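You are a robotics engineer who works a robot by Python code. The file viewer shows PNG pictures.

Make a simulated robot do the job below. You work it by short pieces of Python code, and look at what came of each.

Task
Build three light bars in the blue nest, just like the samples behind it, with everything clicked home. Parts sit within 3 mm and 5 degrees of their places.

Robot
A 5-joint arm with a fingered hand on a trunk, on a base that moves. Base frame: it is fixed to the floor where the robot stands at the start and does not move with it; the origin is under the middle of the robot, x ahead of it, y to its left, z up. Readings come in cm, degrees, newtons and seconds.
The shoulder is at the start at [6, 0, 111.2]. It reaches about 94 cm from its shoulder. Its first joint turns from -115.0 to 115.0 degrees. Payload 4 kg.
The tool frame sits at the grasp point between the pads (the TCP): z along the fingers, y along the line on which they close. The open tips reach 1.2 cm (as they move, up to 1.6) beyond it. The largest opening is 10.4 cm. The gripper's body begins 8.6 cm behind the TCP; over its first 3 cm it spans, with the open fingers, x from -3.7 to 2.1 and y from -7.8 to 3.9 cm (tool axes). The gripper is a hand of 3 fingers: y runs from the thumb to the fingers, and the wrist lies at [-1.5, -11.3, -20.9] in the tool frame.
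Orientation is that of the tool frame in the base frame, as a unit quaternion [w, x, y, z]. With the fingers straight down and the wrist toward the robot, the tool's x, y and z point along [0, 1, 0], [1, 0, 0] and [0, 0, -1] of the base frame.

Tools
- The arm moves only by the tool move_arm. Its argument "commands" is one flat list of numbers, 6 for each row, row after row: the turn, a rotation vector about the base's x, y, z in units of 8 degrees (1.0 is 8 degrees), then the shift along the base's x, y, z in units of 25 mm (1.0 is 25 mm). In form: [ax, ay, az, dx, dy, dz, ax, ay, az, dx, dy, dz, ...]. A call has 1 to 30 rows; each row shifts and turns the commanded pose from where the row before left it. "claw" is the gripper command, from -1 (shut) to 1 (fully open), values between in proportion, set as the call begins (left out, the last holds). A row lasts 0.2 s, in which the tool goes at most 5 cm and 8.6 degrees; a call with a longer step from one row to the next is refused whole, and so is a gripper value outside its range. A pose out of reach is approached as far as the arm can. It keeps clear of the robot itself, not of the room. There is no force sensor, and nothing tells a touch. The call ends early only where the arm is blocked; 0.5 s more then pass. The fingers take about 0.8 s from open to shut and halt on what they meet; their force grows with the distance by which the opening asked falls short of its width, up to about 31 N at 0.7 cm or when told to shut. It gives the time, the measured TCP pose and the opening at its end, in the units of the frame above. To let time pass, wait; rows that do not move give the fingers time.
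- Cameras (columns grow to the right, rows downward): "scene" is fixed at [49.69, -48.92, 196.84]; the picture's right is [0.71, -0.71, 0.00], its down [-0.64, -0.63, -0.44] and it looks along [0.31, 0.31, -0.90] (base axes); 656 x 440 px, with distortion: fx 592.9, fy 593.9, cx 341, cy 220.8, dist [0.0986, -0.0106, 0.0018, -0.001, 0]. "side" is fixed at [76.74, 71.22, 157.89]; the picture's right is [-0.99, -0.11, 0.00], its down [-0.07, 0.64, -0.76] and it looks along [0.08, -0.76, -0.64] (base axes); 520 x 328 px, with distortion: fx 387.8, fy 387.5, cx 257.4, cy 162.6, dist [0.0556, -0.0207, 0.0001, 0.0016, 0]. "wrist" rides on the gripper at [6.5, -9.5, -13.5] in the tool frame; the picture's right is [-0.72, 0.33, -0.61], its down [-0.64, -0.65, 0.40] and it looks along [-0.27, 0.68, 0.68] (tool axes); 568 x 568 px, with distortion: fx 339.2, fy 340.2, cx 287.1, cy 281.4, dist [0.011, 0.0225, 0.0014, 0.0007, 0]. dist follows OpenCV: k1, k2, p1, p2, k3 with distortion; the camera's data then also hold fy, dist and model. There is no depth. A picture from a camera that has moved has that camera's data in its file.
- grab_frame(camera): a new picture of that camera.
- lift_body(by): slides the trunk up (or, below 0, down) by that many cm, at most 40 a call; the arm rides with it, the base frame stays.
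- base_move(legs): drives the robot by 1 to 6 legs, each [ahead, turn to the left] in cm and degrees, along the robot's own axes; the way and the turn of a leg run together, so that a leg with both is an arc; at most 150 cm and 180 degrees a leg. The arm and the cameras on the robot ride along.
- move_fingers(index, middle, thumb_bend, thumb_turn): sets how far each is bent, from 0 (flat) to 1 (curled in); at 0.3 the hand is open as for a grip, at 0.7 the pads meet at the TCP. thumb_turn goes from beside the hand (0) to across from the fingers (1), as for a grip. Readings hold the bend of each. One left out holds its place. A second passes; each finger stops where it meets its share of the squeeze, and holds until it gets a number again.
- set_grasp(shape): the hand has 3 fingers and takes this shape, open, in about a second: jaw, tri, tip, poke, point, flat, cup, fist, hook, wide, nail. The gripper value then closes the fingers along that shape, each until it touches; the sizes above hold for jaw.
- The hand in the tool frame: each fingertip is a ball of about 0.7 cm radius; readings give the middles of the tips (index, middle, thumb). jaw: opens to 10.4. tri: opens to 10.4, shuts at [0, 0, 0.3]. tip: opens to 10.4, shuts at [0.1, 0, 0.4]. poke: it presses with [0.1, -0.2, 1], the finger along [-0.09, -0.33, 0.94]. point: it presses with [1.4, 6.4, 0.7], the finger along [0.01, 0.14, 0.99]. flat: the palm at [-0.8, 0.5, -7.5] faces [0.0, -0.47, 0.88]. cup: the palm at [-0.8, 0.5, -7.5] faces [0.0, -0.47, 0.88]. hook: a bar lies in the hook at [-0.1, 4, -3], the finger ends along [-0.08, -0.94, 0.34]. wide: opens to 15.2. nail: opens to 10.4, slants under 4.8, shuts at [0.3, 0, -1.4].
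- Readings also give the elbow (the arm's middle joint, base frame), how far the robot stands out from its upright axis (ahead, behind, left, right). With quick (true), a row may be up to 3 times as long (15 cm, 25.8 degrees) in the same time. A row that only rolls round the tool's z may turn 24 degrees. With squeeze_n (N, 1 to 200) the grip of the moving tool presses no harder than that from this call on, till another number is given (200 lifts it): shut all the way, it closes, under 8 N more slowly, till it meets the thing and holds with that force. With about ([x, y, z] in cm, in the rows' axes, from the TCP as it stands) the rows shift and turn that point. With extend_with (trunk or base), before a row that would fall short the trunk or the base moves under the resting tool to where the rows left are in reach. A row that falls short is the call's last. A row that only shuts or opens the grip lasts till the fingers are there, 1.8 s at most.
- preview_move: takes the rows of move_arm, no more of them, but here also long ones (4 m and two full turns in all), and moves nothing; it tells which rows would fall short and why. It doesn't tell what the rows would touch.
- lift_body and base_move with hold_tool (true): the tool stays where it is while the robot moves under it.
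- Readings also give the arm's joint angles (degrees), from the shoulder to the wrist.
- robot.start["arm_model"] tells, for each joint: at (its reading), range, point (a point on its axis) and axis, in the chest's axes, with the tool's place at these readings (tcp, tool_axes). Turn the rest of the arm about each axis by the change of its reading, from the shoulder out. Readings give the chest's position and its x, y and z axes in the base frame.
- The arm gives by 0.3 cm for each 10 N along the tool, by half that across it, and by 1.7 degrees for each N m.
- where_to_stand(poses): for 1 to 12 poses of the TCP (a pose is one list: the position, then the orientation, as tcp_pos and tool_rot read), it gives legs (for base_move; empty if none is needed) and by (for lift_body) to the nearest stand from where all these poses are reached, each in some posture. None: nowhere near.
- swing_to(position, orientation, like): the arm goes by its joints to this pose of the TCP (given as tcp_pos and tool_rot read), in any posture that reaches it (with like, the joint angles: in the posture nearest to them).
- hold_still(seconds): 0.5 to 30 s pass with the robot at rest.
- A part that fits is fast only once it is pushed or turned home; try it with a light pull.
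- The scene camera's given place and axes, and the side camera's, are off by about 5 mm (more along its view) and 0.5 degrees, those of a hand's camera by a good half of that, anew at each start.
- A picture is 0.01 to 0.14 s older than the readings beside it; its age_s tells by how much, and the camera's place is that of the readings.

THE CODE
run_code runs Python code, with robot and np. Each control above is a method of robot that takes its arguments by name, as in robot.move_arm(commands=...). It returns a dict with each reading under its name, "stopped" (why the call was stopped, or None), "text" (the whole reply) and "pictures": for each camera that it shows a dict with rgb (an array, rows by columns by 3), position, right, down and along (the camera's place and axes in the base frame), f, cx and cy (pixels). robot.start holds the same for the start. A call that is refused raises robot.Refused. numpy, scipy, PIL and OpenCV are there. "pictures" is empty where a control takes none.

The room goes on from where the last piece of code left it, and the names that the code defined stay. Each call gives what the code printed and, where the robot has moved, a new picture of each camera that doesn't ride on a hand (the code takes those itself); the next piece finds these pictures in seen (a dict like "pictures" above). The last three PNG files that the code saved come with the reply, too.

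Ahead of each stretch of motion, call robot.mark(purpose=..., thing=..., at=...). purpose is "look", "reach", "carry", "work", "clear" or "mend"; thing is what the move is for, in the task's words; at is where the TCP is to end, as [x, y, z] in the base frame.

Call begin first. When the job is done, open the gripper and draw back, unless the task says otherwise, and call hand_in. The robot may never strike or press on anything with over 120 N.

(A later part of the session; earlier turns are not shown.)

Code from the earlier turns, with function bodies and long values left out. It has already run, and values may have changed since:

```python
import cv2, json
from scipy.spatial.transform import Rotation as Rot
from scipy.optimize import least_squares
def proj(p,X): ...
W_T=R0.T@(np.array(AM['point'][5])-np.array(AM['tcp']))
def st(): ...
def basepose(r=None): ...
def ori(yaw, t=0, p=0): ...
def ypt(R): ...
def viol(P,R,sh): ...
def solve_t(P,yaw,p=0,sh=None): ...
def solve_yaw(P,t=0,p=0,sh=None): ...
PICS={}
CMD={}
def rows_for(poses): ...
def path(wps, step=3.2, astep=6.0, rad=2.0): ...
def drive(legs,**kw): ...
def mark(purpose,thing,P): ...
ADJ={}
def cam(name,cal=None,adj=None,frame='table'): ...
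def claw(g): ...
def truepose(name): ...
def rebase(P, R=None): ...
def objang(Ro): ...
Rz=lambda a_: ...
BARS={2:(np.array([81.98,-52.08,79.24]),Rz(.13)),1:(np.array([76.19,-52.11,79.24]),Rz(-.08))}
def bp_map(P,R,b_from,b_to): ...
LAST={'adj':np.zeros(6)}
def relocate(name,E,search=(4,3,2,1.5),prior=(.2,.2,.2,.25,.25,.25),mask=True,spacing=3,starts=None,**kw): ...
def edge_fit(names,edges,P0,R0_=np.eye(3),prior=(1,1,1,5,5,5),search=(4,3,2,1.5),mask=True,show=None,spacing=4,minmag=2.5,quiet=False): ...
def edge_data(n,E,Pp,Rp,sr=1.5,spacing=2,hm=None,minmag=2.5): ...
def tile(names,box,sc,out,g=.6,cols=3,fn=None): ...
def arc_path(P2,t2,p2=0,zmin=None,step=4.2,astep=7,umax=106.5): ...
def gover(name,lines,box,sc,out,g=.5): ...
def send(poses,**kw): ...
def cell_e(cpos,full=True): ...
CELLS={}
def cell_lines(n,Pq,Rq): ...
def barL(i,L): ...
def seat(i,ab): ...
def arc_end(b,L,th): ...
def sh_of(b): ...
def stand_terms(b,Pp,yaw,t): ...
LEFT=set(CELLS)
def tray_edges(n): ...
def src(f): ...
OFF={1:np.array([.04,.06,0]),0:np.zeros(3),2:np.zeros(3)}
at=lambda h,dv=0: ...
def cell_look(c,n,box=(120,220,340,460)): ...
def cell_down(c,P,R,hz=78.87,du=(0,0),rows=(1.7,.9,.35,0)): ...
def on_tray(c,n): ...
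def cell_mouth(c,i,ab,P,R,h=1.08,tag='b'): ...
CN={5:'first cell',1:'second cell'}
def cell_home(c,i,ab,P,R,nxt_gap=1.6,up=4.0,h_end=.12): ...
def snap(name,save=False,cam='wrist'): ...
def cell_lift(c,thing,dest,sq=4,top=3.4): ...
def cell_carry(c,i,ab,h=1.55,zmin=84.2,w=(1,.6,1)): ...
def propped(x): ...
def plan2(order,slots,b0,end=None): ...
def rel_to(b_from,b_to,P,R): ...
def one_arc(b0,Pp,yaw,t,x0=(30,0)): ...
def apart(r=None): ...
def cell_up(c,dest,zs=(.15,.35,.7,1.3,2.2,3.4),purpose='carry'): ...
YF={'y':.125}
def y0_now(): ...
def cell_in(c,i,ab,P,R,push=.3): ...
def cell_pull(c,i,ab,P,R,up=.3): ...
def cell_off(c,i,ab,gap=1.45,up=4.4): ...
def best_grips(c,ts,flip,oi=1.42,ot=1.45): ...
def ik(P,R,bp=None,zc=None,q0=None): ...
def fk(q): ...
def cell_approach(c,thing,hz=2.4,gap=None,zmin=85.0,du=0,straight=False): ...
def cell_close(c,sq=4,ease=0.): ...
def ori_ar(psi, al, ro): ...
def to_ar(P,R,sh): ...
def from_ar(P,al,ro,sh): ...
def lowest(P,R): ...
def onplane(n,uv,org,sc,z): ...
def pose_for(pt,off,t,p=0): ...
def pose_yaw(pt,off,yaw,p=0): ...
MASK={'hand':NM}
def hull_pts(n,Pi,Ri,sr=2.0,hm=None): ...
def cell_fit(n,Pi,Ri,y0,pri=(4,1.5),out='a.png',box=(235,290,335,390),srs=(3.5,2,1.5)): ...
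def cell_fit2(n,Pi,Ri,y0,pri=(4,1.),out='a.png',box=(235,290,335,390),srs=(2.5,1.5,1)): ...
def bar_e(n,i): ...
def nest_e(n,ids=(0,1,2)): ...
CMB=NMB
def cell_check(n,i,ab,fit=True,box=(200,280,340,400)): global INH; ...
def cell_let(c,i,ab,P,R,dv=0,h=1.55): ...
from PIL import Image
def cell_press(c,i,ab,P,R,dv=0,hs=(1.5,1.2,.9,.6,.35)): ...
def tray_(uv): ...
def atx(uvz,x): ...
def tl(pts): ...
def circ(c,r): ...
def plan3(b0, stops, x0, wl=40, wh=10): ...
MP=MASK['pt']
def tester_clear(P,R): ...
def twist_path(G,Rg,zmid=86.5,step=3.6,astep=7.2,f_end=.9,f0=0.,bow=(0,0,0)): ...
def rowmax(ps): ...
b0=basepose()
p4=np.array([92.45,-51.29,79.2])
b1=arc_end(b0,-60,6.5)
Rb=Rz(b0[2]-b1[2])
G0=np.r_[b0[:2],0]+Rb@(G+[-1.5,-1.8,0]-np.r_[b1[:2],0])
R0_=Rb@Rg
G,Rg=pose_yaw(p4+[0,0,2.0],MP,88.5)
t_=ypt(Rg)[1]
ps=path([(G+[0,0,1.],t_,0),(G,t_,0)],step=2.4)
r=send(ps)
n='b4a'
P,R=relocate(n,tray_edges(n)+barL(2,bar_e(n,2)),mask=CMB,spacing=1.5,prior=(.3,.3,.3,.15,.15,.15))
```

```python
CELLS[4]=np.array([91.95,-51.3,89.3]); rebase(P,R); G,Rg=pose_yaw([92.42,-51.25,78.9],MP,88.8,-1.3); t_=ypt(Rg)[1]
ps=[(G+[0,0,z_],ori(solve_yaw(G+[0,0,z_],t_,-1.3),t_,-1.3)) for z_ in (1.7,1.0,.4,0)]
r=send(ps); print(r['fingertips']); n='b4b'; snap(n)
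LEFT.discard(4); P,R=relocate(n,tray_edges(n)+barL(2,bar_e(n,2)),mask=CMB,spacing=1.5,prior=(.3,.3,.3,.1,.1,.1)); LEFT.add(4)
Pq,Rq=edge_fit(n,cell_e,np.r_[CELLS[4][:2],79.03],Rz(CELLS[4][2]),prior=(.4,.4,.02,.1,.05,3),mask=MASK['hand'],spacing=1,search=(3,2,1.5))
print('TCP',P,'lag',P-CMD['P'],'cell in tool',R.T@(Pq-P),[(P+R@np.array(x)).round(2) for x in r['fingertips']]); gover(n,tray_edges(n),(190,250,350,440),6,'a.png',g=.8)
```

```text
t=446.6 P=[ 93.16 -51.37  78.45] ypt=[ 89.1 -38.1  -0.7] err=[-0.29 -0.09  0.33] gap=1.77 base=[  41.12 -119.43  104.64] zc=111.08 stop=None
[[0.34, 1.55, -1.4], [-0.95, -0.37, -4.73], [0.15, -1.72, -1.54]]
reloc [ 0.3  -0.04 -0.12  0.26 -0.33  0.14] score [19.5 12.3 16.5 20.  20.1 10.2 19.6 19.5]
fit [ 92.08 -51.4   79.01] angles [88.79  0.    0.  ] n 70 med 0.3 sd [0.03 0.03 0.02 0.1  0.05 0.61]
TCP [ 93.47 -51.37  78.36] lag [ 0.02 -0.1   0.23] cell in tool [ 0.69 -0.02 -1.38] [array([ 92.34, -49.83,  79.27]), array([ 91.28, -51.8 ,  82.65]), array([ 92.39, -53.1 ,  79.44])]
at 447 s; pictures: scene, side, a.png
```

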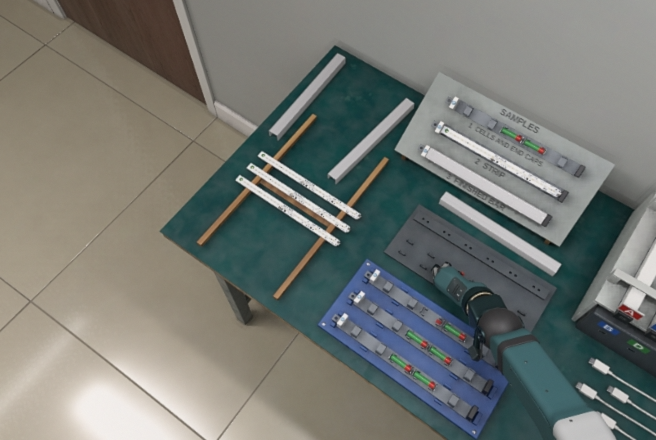

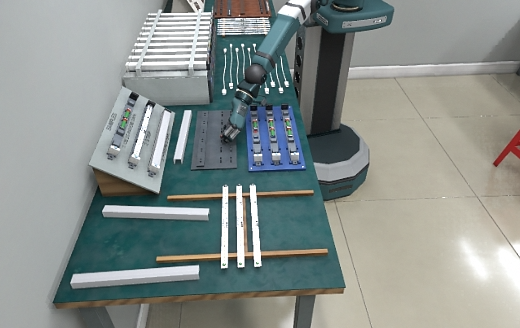

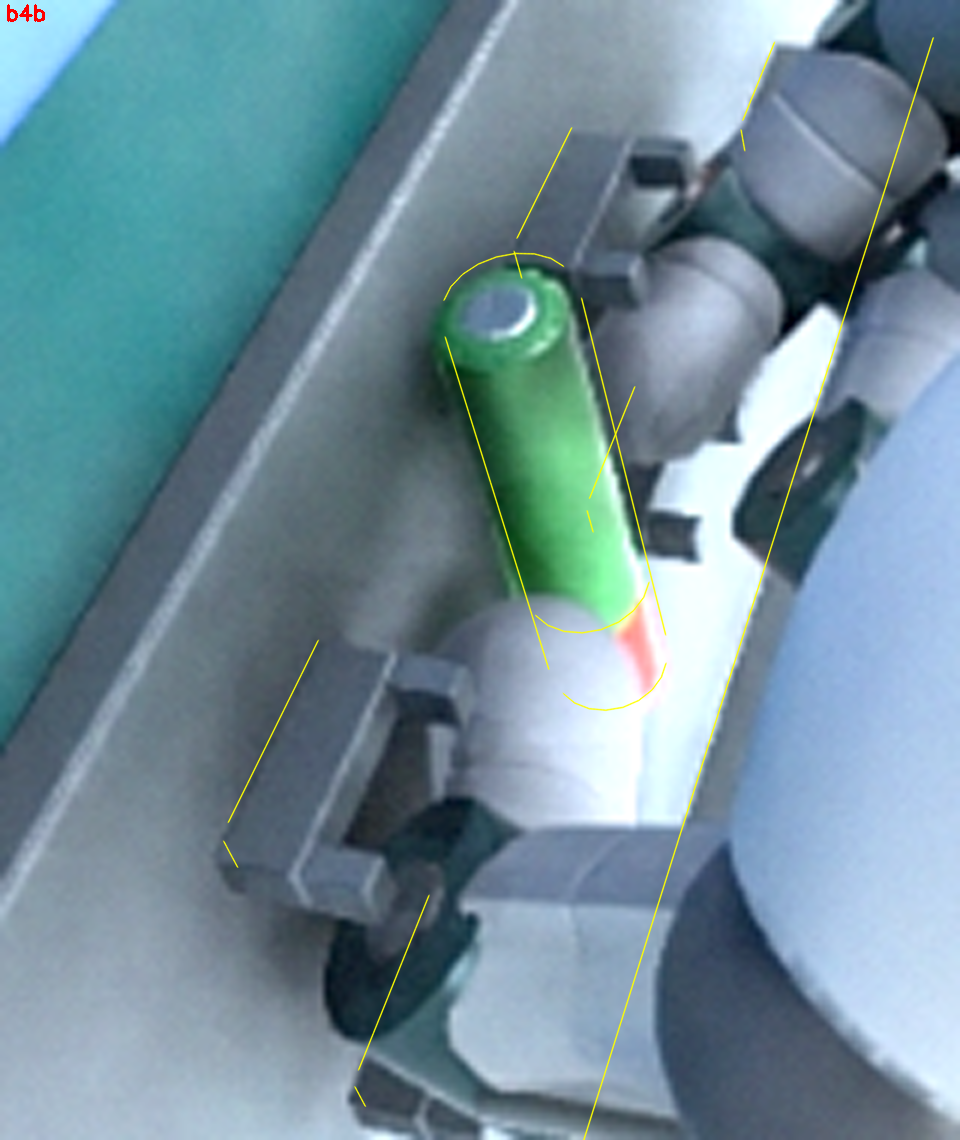

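```python
G0,R0_=CMD['P'].copy(),CMD['R']; tipI=np.array([.34,1.55,-1.4]); G,Rg=pose_yaw(G0+R0_@tipI+[0,0,-.03],tipI,88.8,-3.0); print(ypt(Rg),G-G0)
r=send([(G,Rg)]); print(r['fingertips'])
r=send([(G,Rg)]*3,claw=-1,squeeze_n=5); print(r['fingertips'],apart()); n='b4g'; snap(n)
LEFT.discard(4); P,R=relocate(n,tray_edges(n)+barL(2,bar_e(n,2)),mask=CMB,spacing=1.5,prior=(.3,.3,.3,.1,.1,.1)); LEFT.add(4)
Pq,Rq=edge_fit(n,cell_e,np.r_[CELLS[4][:2],79.03]+[0,-.08,0],Rz(CELLS[4][2]),prior=(.4,.4,.02,.1,.05,3),mask=MASK['hand'],spacing=1,search=(4,3,2,1.5))
print('TCP',P,'lag',P-CMD['P'],'cell in tool',R.T@(Pq-P),[(P+R@np.array(x)).round(2) for x in r['fingertips']]); gover(n,cell_lines(n,Pq,Rq),(220,270,340,410),8,'a.png',g=.8)
```

```text
[ 88.8  -41.44  -3.  ] [ 0.07  0.04 -0.01]
t=447.3 P=[ 93.16 -51.36  78.47] ypt=[ 89.  -40.5  -2.4] err=[-0.36 -0.12  0.35] gap=1.77 base=[  41.13 -119.43  104.63] zc=111.07 stop=None
[[0.34, 1.55, -1.4], [-0.95, -0.37, -4.73], [0.15, -1.72, -1.54]]
t=448.4 P=[ 93.12 -51.3   78.61] ypt=[ 88.8 -40.5  -2.7] err=[-0.4  -0.07  0.49] gap=0.77 base=[  41.13 -119.41  104.64] zc=111.07 stop=None
[[0.36, 0.97, -1.41], [-0.88, -0.33, -5.06], [0.19, -1.22, -1.59]] 2.19
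reloc [ 0.21 -0.23 -0.06 -0.12  0.2   0.11] score [20.6 11.  16.3 19.6 16.6 19.5 19.  19.6]
fit [ 92.13 -51.53  79.03] angles [87.03  0.   -0.  ] n 67 med 0.24 sd [0.04 0.04 0.02 0.1  0.05 0.73]
TCP [ 93.42 -51.48  78.43] lag [-0.1  -0.25  0.31] cell in tool [ 0.59 -0.02 -1.3 ] [array([ 92.22, -50.55,  79.3 ]), array([ 90.82, -51.99,  82.84]), array([ 92.26, -52.75,  79.47])]
at 448 s; pictures: scene, side, a.png
```

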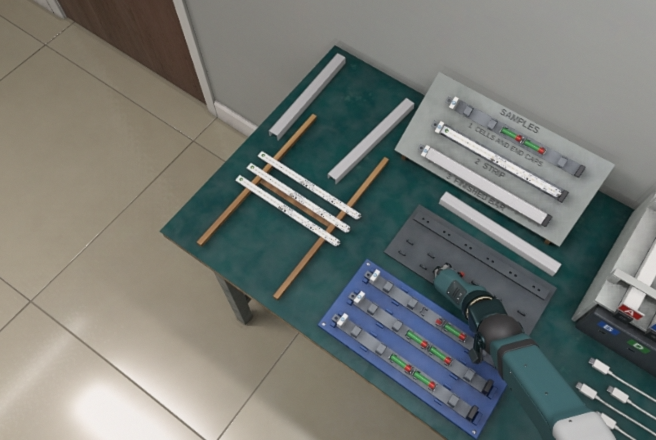

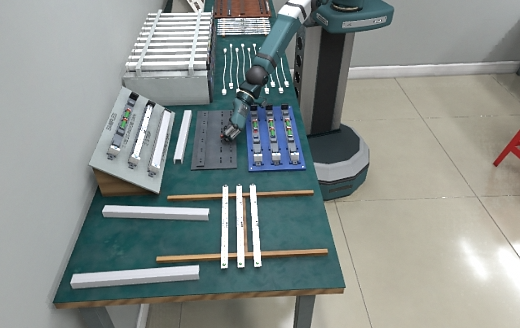

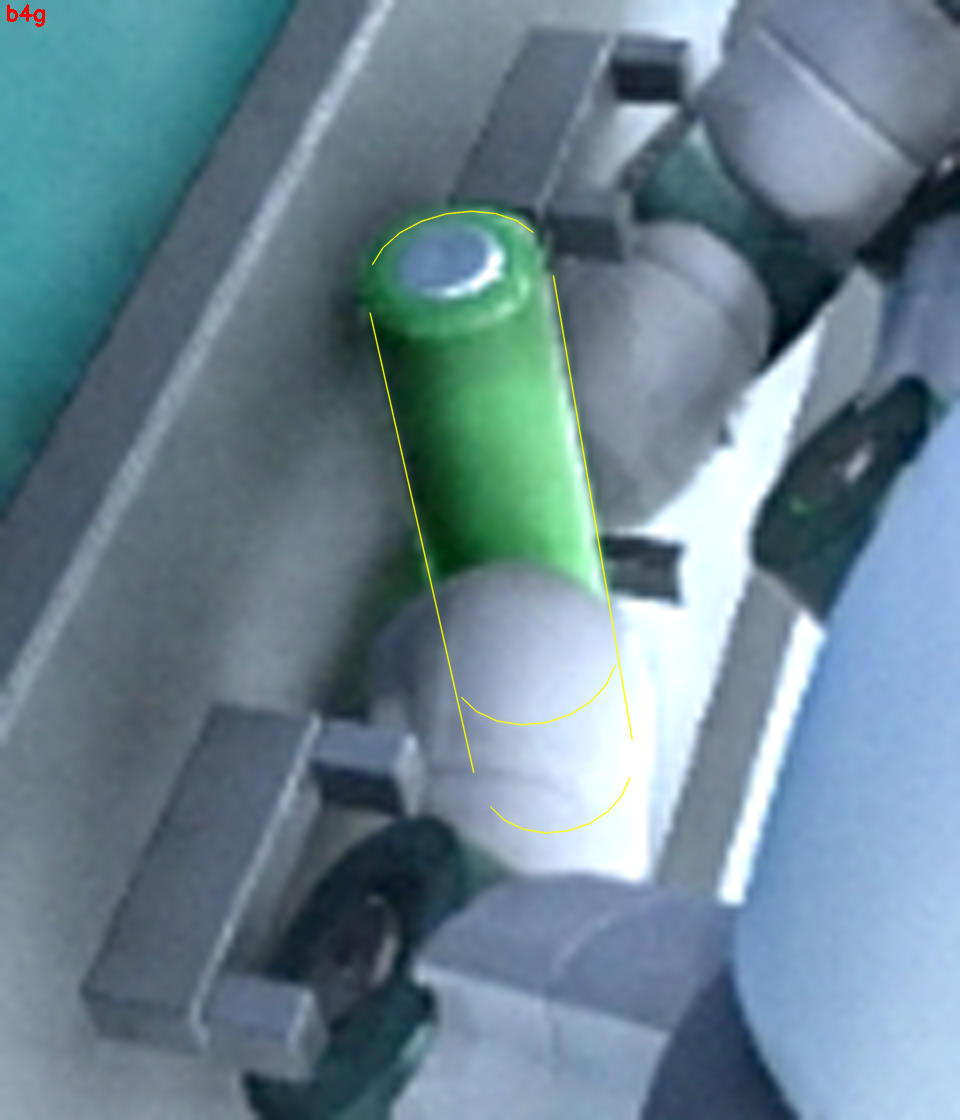

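```python
INH=(R.T@(Pq-P),R.T@Rq)
r=cell_up(4,seat(2,'A'),zs=(.3,.7,1.3,2.0)); 
tile(['b4g','b4h'],(220,270,340,410),5,'a.png',cols=2,g=.8)
```

```text
t=449.7 P=[ 93.04 -51.28  80.37] ypt=[ 89.1 -40.5  -2.3] err=[-0.48 -0.04  0.25] gap=0.57 base=[  41.15 -119.38  104.63] zc=111.07 stop=None
[[0.22, 0.88, -1.32], [-0.91, -0.41, -5.37], [0.08, -1.33, -1.44]] apart 2.21
at 450 s; pictures: scene, side, a.png
```

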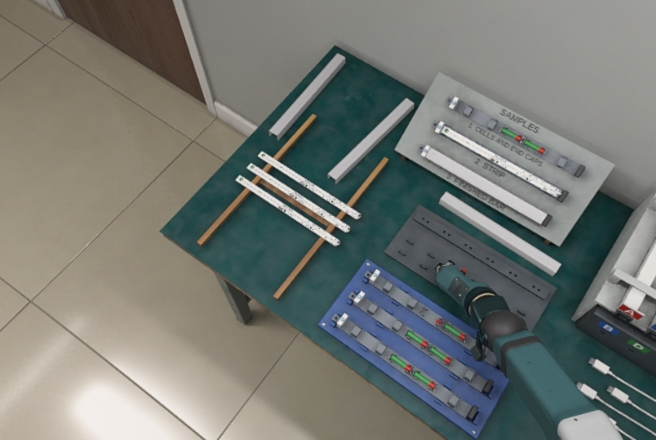

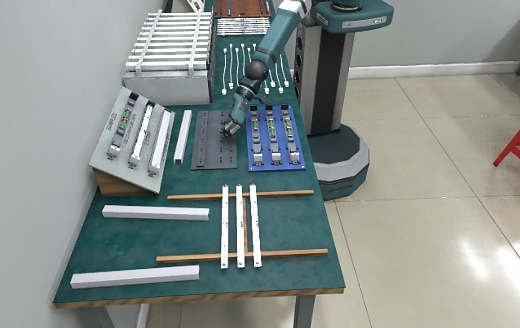

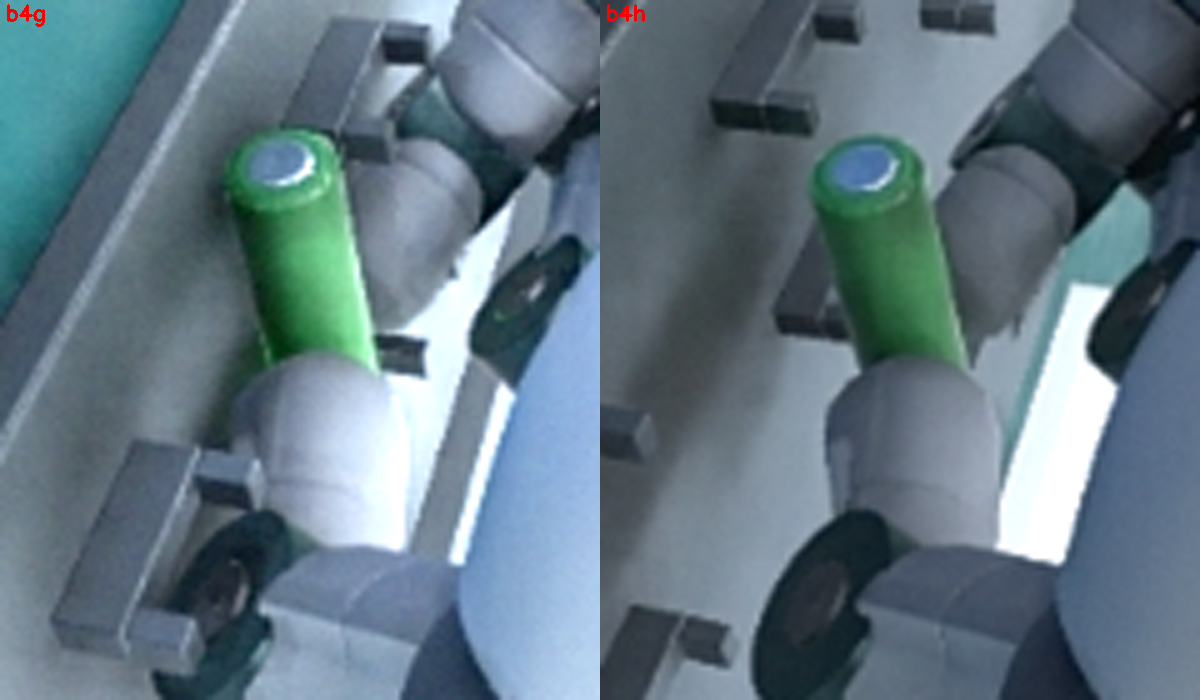

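```python
n='b4h'; ADJ[n]=LAST['adj'].copy(); MASK['x']=.3; INH=cell_fit2(n,*INH,-.08,out='b.png',box=(230,280,330,400),srs=(4,2.5,1.5,1))
b0=basepose(); tgt=seat(2,'A')+OFF[2]
def need(x,full=False):
    b=arc_end(b0,*x[:2]); Rg=Rot.from_euler('y',x[2],degrees=True).as_matrix()@BARS[2][1]@INH[1].T; G=tgt-Rg@INH[0]; s_=sh_of(b); w=G+Rg@W_T-s_
    j1=(b[2]-np.degrees(np.arctan2(w[1],w[0]))+180)%360-180; wr=np.hypot(*w[:2])
    if full: return b,G,ypt(Rg),j1,wr
    return [viol(G,Rg,s_)*300,max(0,j1-107)*2,max(0,b[0]-41)*3,max(0,arc_end(b0,x[0]*.8,x[1]*.8)[0]-41.5)*3,x[2]/3,x[1]/40,max(0,32-wr)]
o=least_squares(need,[92,-34,0]); print(o.x,o.fun,need(o.x,True))
```

```text
n 63 med 0.17 pinch pt [ 0.53 -0.08 -1.13  2.44 -0.46] centre in hand [ 0.71 -0.07 -1.28] world [ 92.02 -51.62  80.84] [89.58 -0.48  0.23] tool [ 89.29 -40.41  -2.27]
[ 90.37 -29.89 -10.32] [-1.42  3.77  1.93  0.   -3.44 -0.75  2.84] (array([ 41.64, -30.04,  74.74]), array([ 82.31, -52.65,  79.46]), array([ -8.96, -39.08, -15.91]), np.float64(108.88416397672984), np.float64(29.15622986670844))
at 450 s; pictures: b.png
```

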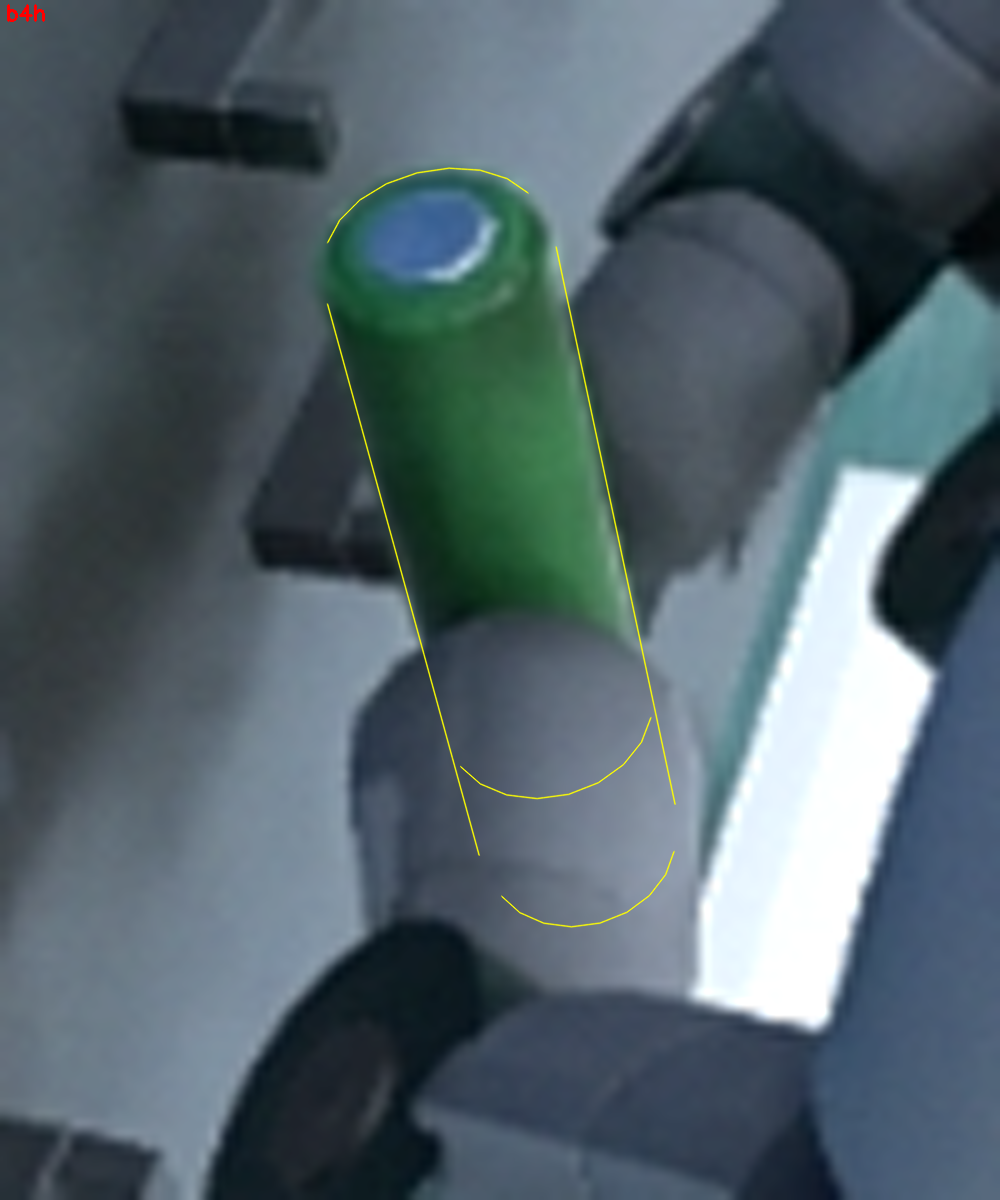

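```python
def need2(x,full=False):
    b1=arc_end(b0,x[0],x[3]); b=arc_end(b1,x[1],x[2]); Rg=Rot.from_euler('y',1.5,degrees=True).as_matrix()@BARS[2][1]@INH[1].T; G=tgt-Rg@INH[0]; s_=sh_of(b); w=G+Rg@W_T-s_
    j1=(b[2]-np.degrees(np.arctan2(w[1],w[0]))+180)%360-180; wr=np.hypot(*w[:2])
    if full: return b1,b,G,ypt(Rg),j1,wr
    return [viol(G,Rg,s_)*300,max(0,j1-105)*2,max(0,b[0]-39)*3,x[3]/2,x[2]/40,max(0,34-wr),(x[0]-30)/30]
o=least_squares(need2,[30,65,-38,0]); print(o.x,o.fun,need2(o.x,True)); print(st()['stands out'])
e=ypt(CMD['R']); ps=path([(CMD['P']+[-2,-2.6,2.6],e[1],e[2]),([77.5,-78.1,83.9],e[1],e[2])],step=3.8,rad=3); print(len(ps),rowmax(ps),[round(float(p[2]),1) for p,_ in ps]); 
pv=robot.preview_move(commands=rows_for(ps))['text']; assert pv.startswith('every'),pv
mark('carry',CN[4],tgt+[0,-.5,-.5]); r=send(ps); print(r['fingertips'],apart())
if apart()>1.9:
    r=drive([(o.x[0],o.x[3]),(o.x[1],o.x[2])]); print(r['fingertips'],apart()); snap('s_g'); ADJ['s_g']=LAST['adj'].copy()
    INH=cell_fit2('s_g',*INH,-.08,out='b.png',box=(230,280,330,400),srs=(4,2.5,1.5,1))
    Image.fromarray(PICS['s_g']['rgb']).resize((1136,1136),Image.LANCZOS).save('a.png')
```

```text
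[ 30.6   68.69 -38.53  -0.09] [-0.01  0.01  0.   -0.04 -0.96  0.    0.02] (array([ 33.45, -89.77, 104.54]), array([ 39.  , -22.59,  66.01]), array([ 82.21, -52.65,  79.42]), array([  0.8 , -39.93,  -0.62]), np.float64(105.00631615095085), np.float64(37.349370453710385))
[58.5, 28.6, 32.6, 68.7]
10 (np.float64(0.88), np.float64(3.56)) [81.3, 82.7, 82.9, 83.1, 83.2, 83.4, 83.5, 83.7, 83.8, 83.9]
t=452.1 P=[ 77.18 -77.98  84.02] ypt=[ 84.4 -41.2  -2.2] err=[-0.32  0.12  0.12] gap=0.53 base=[  41.14 -119.39  104.64] zc=111.07 stop=None
[[0.39, 0.81, -1.26], [-0.86, -0.3, -5.61], [0.08, -1.33, -1.44]] 2.14
t=458.0 P=[ 93.16 -13.52  84.02] ypt=[ 44.9 -40.8  -2.4] err=[0. 0. 0.] gap=0.51 base=[ 39.26 -22.66  65.5 ] zc=111.17 stop=None
[[0.39, 0.81, -1.26], [-0.83, -0.44, -5.47], [0.08, -1.33, -1.44]] 2.14
n 58 med 0.25 pinch pt [ 0.37 -0.08 -0.96  0.38 -0.19] centre in hand [ 0.61 -0.07 -1.16] world [ 92.48 -12.98  84.47] [45.78 -1.12  0.24] tool [ 45.12 -40.87  -2.27]
at 458 s; pictures: scene, side, b.png, a.png
```

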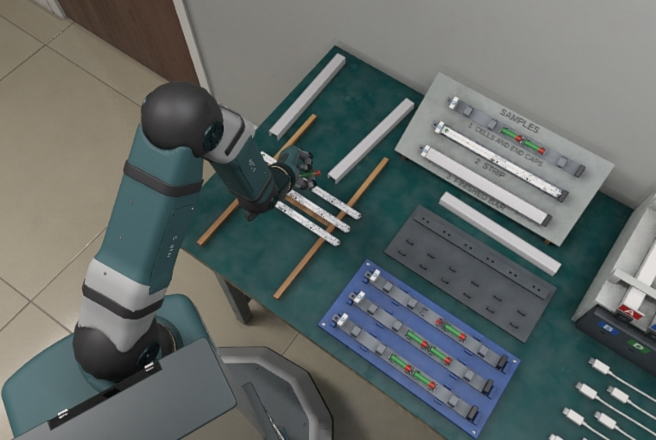

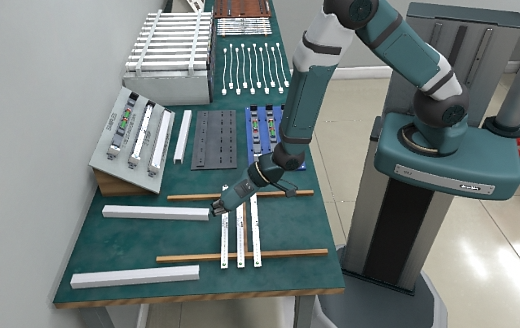

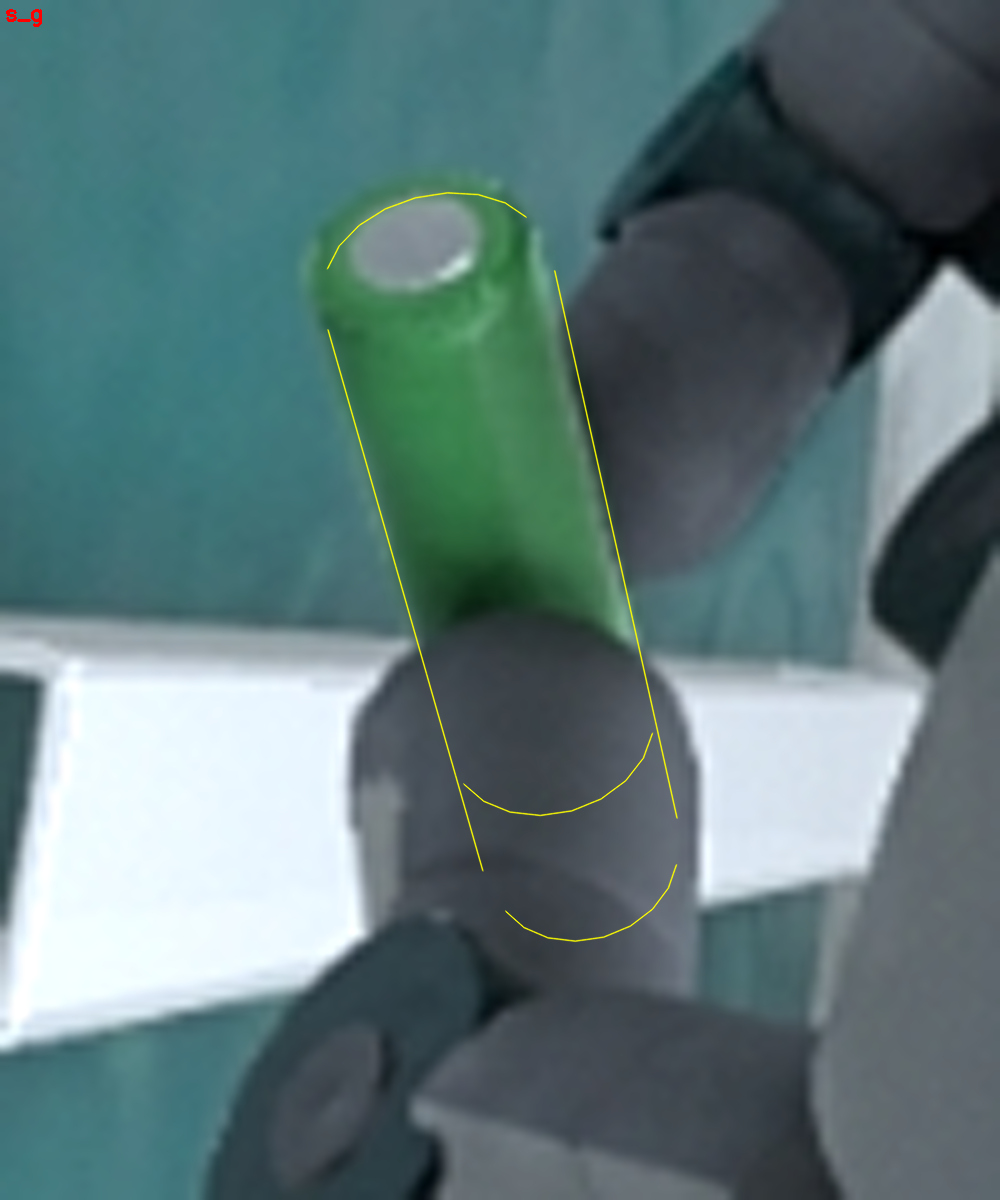

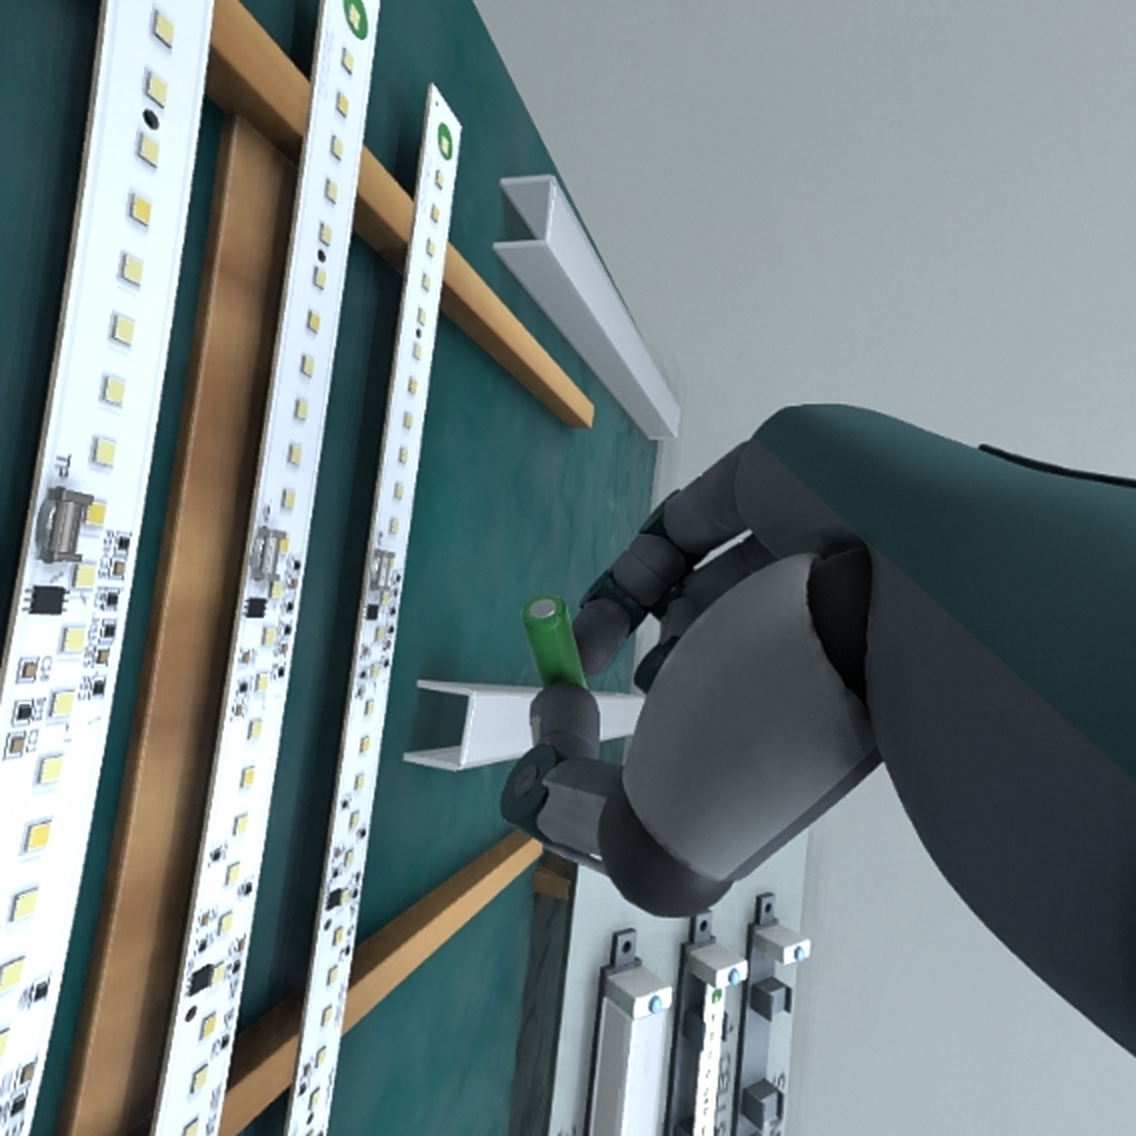

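```python
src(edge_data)
def disc(n,guess,r=11):
    im=PICS[n]['rgb'].astype(float); x0,y0=int(guess[0])-r,int(guess[1])-r; w=im[y0:y0+2*r+1,x0:x0+2*r+1]
    w=cv2.resize(w,None,fx=6,fy=6,interpolation=cv2.INTER_CUBIC); s=(w[...,1]-np.maximum(w[...,0],w[...,2])*1.0)/(w[...,1]+5)
    m=(s<.1).astype(np.uint8); k,lab=cv2.connectedComponents(m); l=lab[6*r+3,6*r+3]; ys,xs=np.nonzero(lab==l)
    return np.array([xs.mean()+.5,ys.mean()+.5])/6-.5+[x0,y0],np.sqrt(len(xs)/np.pi)/6
for n,g in (('b4g',(276,302)),('b4h',(273,303)),('s_g',(271.5,304))): print(n,disc(n,g))
def cell_fit3(n,Pi,Ri,y0,s_ax=1.34,out='b.png',box=(230,280,330,400)):
    P_,R_=truepose(n); hm=cv2.dilate(MASK['hand'],np.ones((5,5),np.uint8)); q=cam(n)
    def pose(x): return x[:3],Ri@Rot.from_euler('zx',x[3:],degrees=True).as_matrix()
    x=np.r_[Pi,0,0]; dc,dr=disc(n,proj(q,np.array([P_+R_@(Pi+Ri@[0,2.2,0])]))[0])
    for sr in (None,2,1.2):
        p,Rr=pose(x); Pp,Rp=P_+R_@p,R_@Rr
        if sr: q_,X,U,N=edge_data(n,cell_e(Rp.T@(q['position']-Pp))[:2],Pp,Rp,sr,1,hm,4)
        def f(x):
            p,Rr=pose(x); e=list((proj(q,np.array([P_+R_@(p+Rr@[0,2.2,0])]))[0]-dc)/.15)+[(p@Rr[:,1]-s_ax)/.05,((p-Rr[:,1]*.3)[1]-y0)/.05,x[3]/3,x[4]/1.]
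            return np.r_[e,np.tanh(((proj(q,P_+R_@p+X@(R_@Rr).T)-U)*N).sum(1)/.7)*.6] if sr else np.array(e)
        x=least_squares(f,x,x_scale=[.1,.1,.1,1,1]).x
    p,Rr=pose(x); print('disc',dc.round(2),round(dr,2),'x',x.round(2),'axial',(p@Rr[:,1]).round(2),'world',P_+R_@p,objang(R_@Rr),'tool',ypt(R_))
    if out: gover(n,cell_lines(n,P_+R_@p,R_@Rr),box,8,out,g=.9)
    return p,Rr
I0=cell_fit3('b4h',np.array([.68,-.07,-1.28]),INH[1],-.08,out='a.png'); INH=cell_fit3('s_g',*I0,-.115)
```

```text
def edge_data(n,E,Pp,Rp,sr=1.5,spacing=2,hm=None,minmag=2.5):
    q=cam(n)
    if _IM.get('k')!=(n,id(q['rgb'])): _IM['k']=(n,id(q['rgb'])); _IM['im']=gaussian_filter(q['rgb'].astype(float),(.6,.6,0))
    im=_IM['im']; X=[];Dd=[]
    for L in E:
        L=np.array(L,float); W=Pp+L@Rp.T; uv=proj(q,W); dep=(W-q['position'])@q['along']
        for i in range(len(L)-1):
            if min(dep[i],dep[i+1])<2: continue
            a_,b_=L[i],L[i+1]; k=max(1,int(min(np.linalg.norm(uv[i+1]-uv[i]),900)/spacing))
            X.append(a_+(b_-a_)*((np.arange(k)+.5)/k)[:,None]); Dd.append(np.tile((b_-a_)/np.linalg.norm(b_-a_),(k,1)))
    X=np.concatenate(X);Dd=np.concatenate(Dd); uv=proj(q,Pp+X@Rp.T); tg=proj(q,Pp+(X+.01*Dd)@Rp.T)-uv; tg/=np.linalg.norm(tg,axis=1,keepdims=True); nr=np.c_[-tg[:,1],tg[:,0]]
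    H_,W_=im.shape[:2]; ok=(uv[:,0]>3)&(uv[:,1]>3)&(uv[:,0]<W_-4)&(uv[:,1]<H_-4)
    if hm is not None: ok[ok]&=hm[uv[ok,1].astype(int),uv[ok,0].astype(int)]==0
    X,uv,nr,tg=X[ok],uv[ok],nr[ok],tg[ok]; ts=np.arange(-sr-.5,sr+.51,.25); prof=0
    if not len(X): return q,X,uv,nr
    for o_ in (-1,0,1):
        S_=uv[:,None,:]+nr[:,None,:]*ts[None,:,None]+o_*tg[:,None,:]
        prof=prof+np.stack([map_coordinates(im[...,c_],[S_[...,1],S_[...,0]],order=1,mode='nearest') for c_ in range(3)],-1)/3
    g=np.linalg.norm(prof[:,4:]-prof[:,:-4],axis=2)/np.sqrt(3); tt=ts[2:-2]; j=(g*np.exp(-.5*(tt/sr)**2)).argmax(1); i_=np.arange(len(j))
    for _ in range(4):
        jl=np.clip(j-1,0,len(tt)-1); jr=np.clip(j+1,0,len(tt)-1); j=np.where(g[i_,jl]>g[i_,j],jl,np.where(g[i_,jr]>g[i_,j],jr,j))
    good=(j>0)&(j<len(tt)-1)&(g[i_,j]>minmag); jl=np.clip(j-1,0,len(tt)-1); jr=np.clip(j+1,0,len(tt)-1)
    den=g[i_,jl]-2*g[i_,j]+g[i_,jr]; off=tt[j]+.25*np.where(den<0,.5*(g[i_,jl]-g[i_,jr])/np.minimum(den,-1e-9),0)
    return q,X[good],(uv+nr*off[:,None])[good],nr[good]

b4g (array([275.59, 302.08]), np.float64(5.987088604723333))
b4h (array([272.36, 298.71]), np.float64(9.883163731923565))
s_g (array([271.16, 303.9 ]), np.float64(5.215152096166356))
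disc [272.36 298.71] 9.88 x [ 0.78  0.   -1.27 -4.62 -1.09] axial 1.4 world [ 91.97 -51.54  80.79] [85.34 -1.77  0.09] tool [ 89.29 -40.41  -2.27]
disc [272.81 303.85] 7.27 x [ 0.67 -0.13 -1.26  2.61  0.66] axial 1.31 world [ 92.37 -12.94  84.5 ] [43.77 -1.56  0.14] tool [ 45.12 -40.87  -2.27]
at 458 s; pictures: a.png, b.png
```

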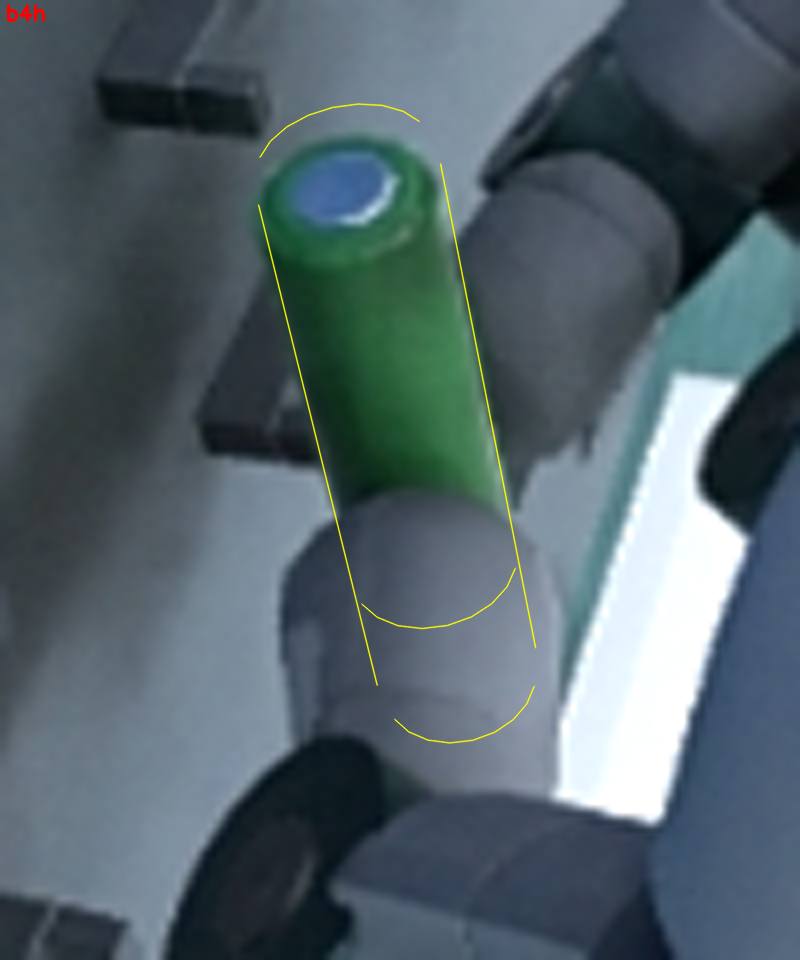

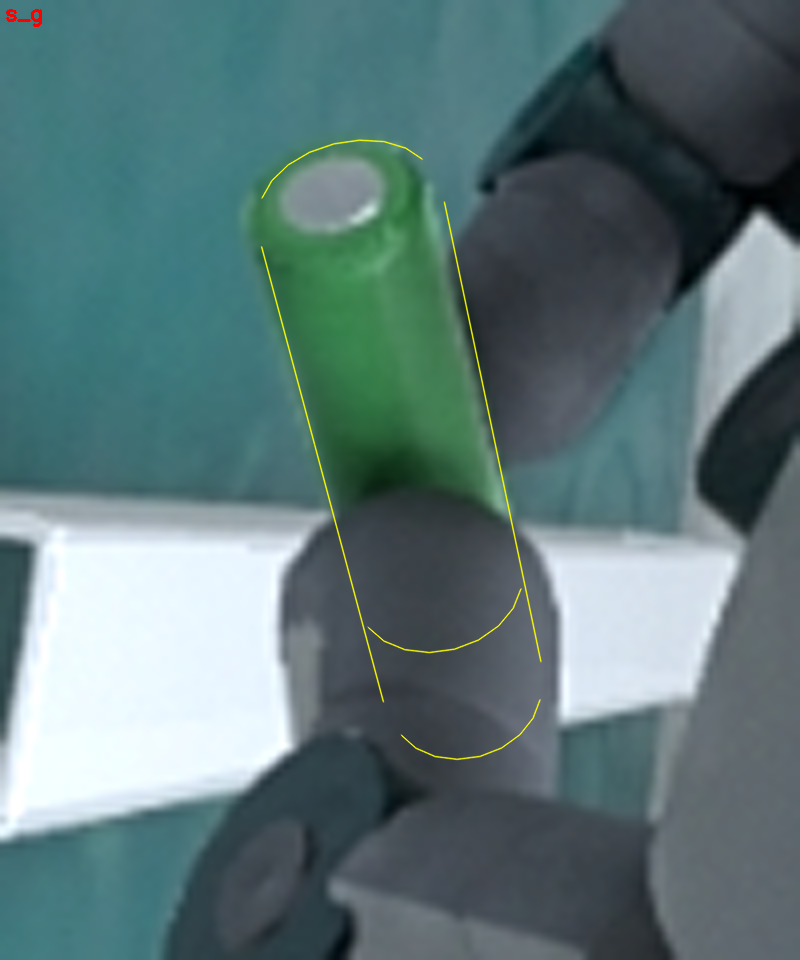

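```python
def disc(n,guess,r=11):
    im=PICS[n]['rgb'].astype(float); g=np.array(DG['g'],float)
    for _ in range(3):
        x0,y0=int(g[0])-r,int(g[1])-r; w=cv2.resize(im[y0:y0+2*r+1,x0:x0+2*r+1],None,fx=6,fy=6,interpolation=cv2.INTER_CUBIC)
        s=(w[...,1]-np.maximum(w[...,0],w[...,2]))/(w[...,1]+5); yy,xx=(np.mgrid[:w.shape[0],:w.shape[1]]+.5)/6-.5
        dx,dy=xx+x0-g[0],yy+y0-g[1]; a,b=dx*.94-dy*.34,dx*.34+dy*.94
        m=(s<.1)&((a/8.3)**2+(b/5.8)**2<1); g=np.array([xx[m].mean()+x0,yy[m].mean()+y0])
    return g,np.sqrt(m.sum()/np.pi)/6
DG={'g':(272,303.5)}
Ri0=Rt0=truepose('b4g')[1].T@Rz(89.)
I0=cell_fit3('b4h',np.array([.68,-.07,-1.28]),Ri0,-.08,out='a.png'); INH=cell_fit3('s_g',*I0,-.115)
```

```text
disc [272.21 302.68] 6.59 x [ 0.73 -0.05 -1.26  0.3  -0.94] axial 1.36 world [ 92.02 -51.59  80.82] [89.4  -0.97  0.22] tool [ 89.29 -40.41  -2.27]
disc [271.16 303.9 ] 5.22 x [ 0.72 -0.08 -1.27  1.   -0.8 ] axial 1.35 world [ 92.37 -12.88  84.47] [46.24 -2.22  0.26] tool [ 45.12 -40.87  -2.27]
at 458 s; pictures: a.png, b.png
```

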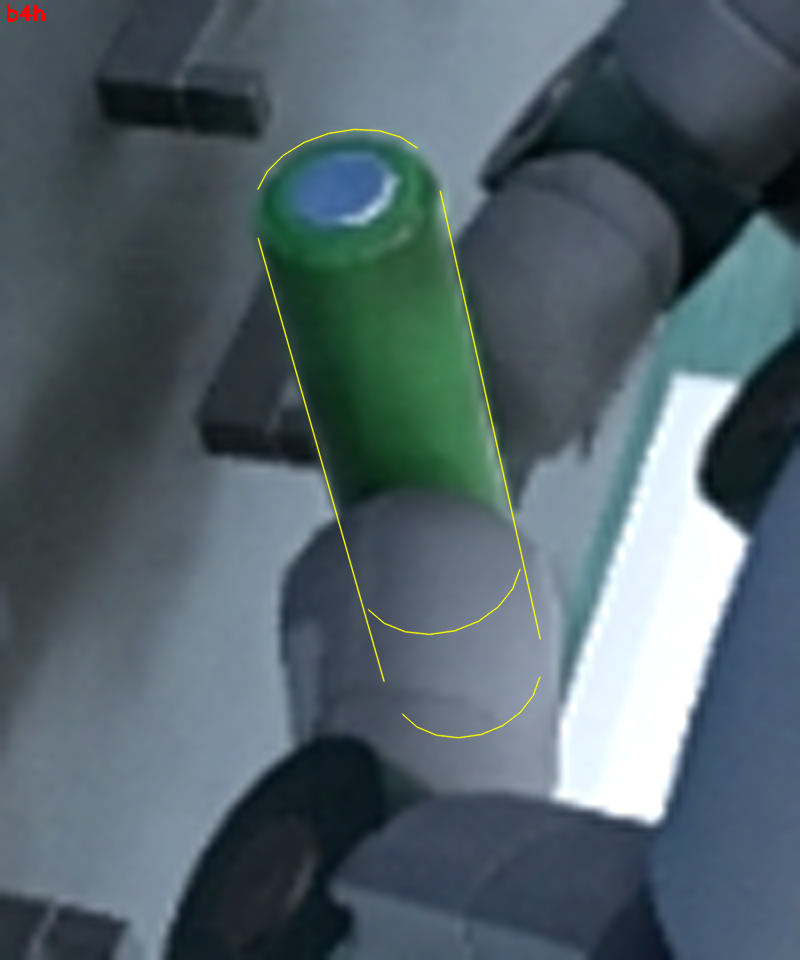

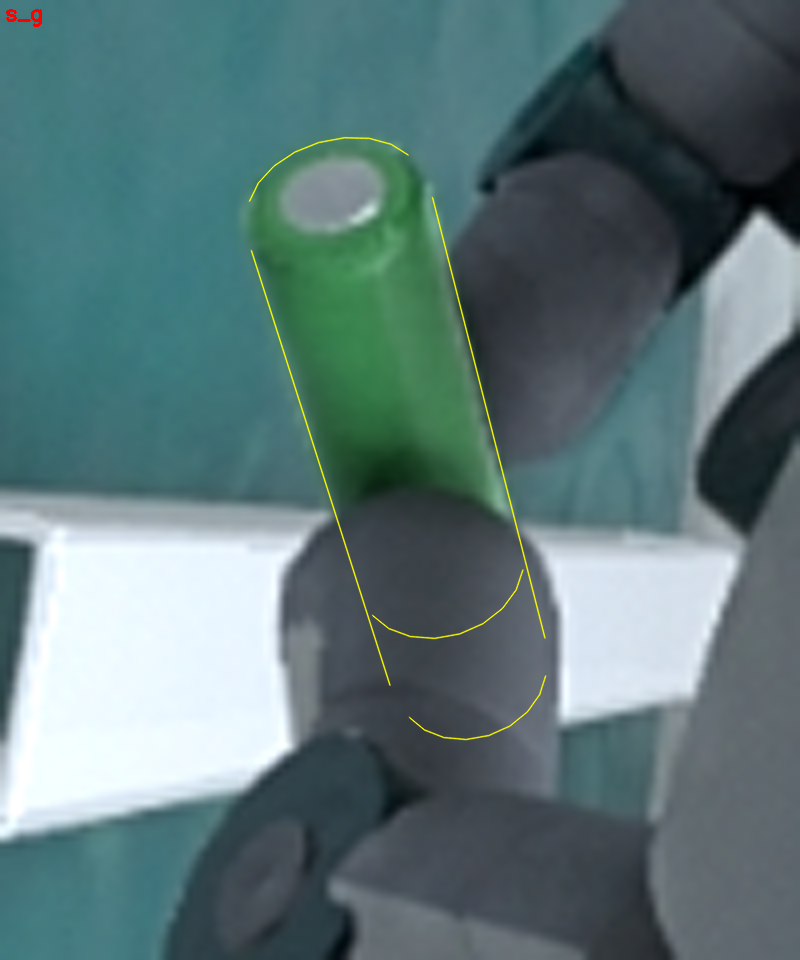

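```python
def cell_fit3(n,Pi,Ri,y0,s_ax=1.34,out=None,box=(230,280,330,400)):
    P_,R_=truepose(n); q=cam(n); dc,dr=disc(n,None); Ri=Ri0
    def pose(x): return x[:3],Ri@Rot.from_euler('zx',x[3:],degrees=True).as_matrix()
    def f(x):
        p,Rr=pose(x); return np.r_[(proj(q,np.array([P_+R_@(p+Rr@[0,2.2,0])]))[0]-dc)/.2,(p@Rr[:,1]-s_ax)/.05,((p-Rr[:,1]*.3)[1]-y0)/.06,x[3]/1.5,x[4]/.6]
    x=least_squares(f,np.r_[Pi,0,0],x_scale=[.1,.1,.1,1,1]).x; p,Rr=pose(x)
    print('disc',dc.round(2),round(dr,2),'x',x.round(2),'axial',(p@Rr[:,1]).round(2),'world',P_+R_@p,objang(R_@Rr),'tool',ypt(R_)); return p,Rr
INH=cell_fit3('s_g',*INH,-.115)
cell_fit2_old=cell_fit2
def cell_fit2(n,Pi,Ri,y0,**kw): return cell_fit3(n,Pi,Ri,y0)
YF['y']=-.115; LAST['adj']=np.zeros(6)
P,R=cell_carry(4,2,'A',h=1.6,zmin=84.0,w=(1,.25,1)); print(st()['joint angles'])
Image.fromarray(PICS['p4a']['rgb']).resize((1136,1136),Image.LANCZOS).save('b.png')
```

```text
disc [271.16 303.9 ] 5.22 x [ 0.75 -0.11 -1.19  0.09  0.  ] axial 1.34 world [ 92.37 -12.91  84.39] [45.02 -0.48  0.22] tool [ 45.12 -40.87  -2.27]
left over [-0.11  1.4  -0.17] tool [  0.97 -40.48  -0.71]
t=461.2 P=[ 82.14 -52.58  81.14] ypt=[  0.9 -40.5  -0.9] err=[-0.1   0.05  0.01] gap=0.46 base=[ 39.25 -22.65  65.47] zc=111.17 stop=None
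14 [[0.39, 0.81, -1.26], [-0.8, -0.36, -5.38], [0.29, -1.16, -1.49]]
reloc [ 0.02 -0.03 -0.02 -0.27 -0.   -0.14] score [19.6 19.6 15.  19.5 19.6]
disc [269.57 302.96] 6.24 x [ 0.82 -0.09 -1.13 -0.33 -0.  ] axial 1.35 world [ 82.13 -51.25  81.5 ] [-0.64 -0.38  1.27] tool [  0.77 -40.74  -0.87]
cell - seat [0.03 0.04 1.55] [-0.64 -0.38  1.27]
[104.5, 45.9, 0.0, 123.8, 0.0, -42.7, -54.2]
at 461 s; pictures: scene, side, a.png, b.png
```

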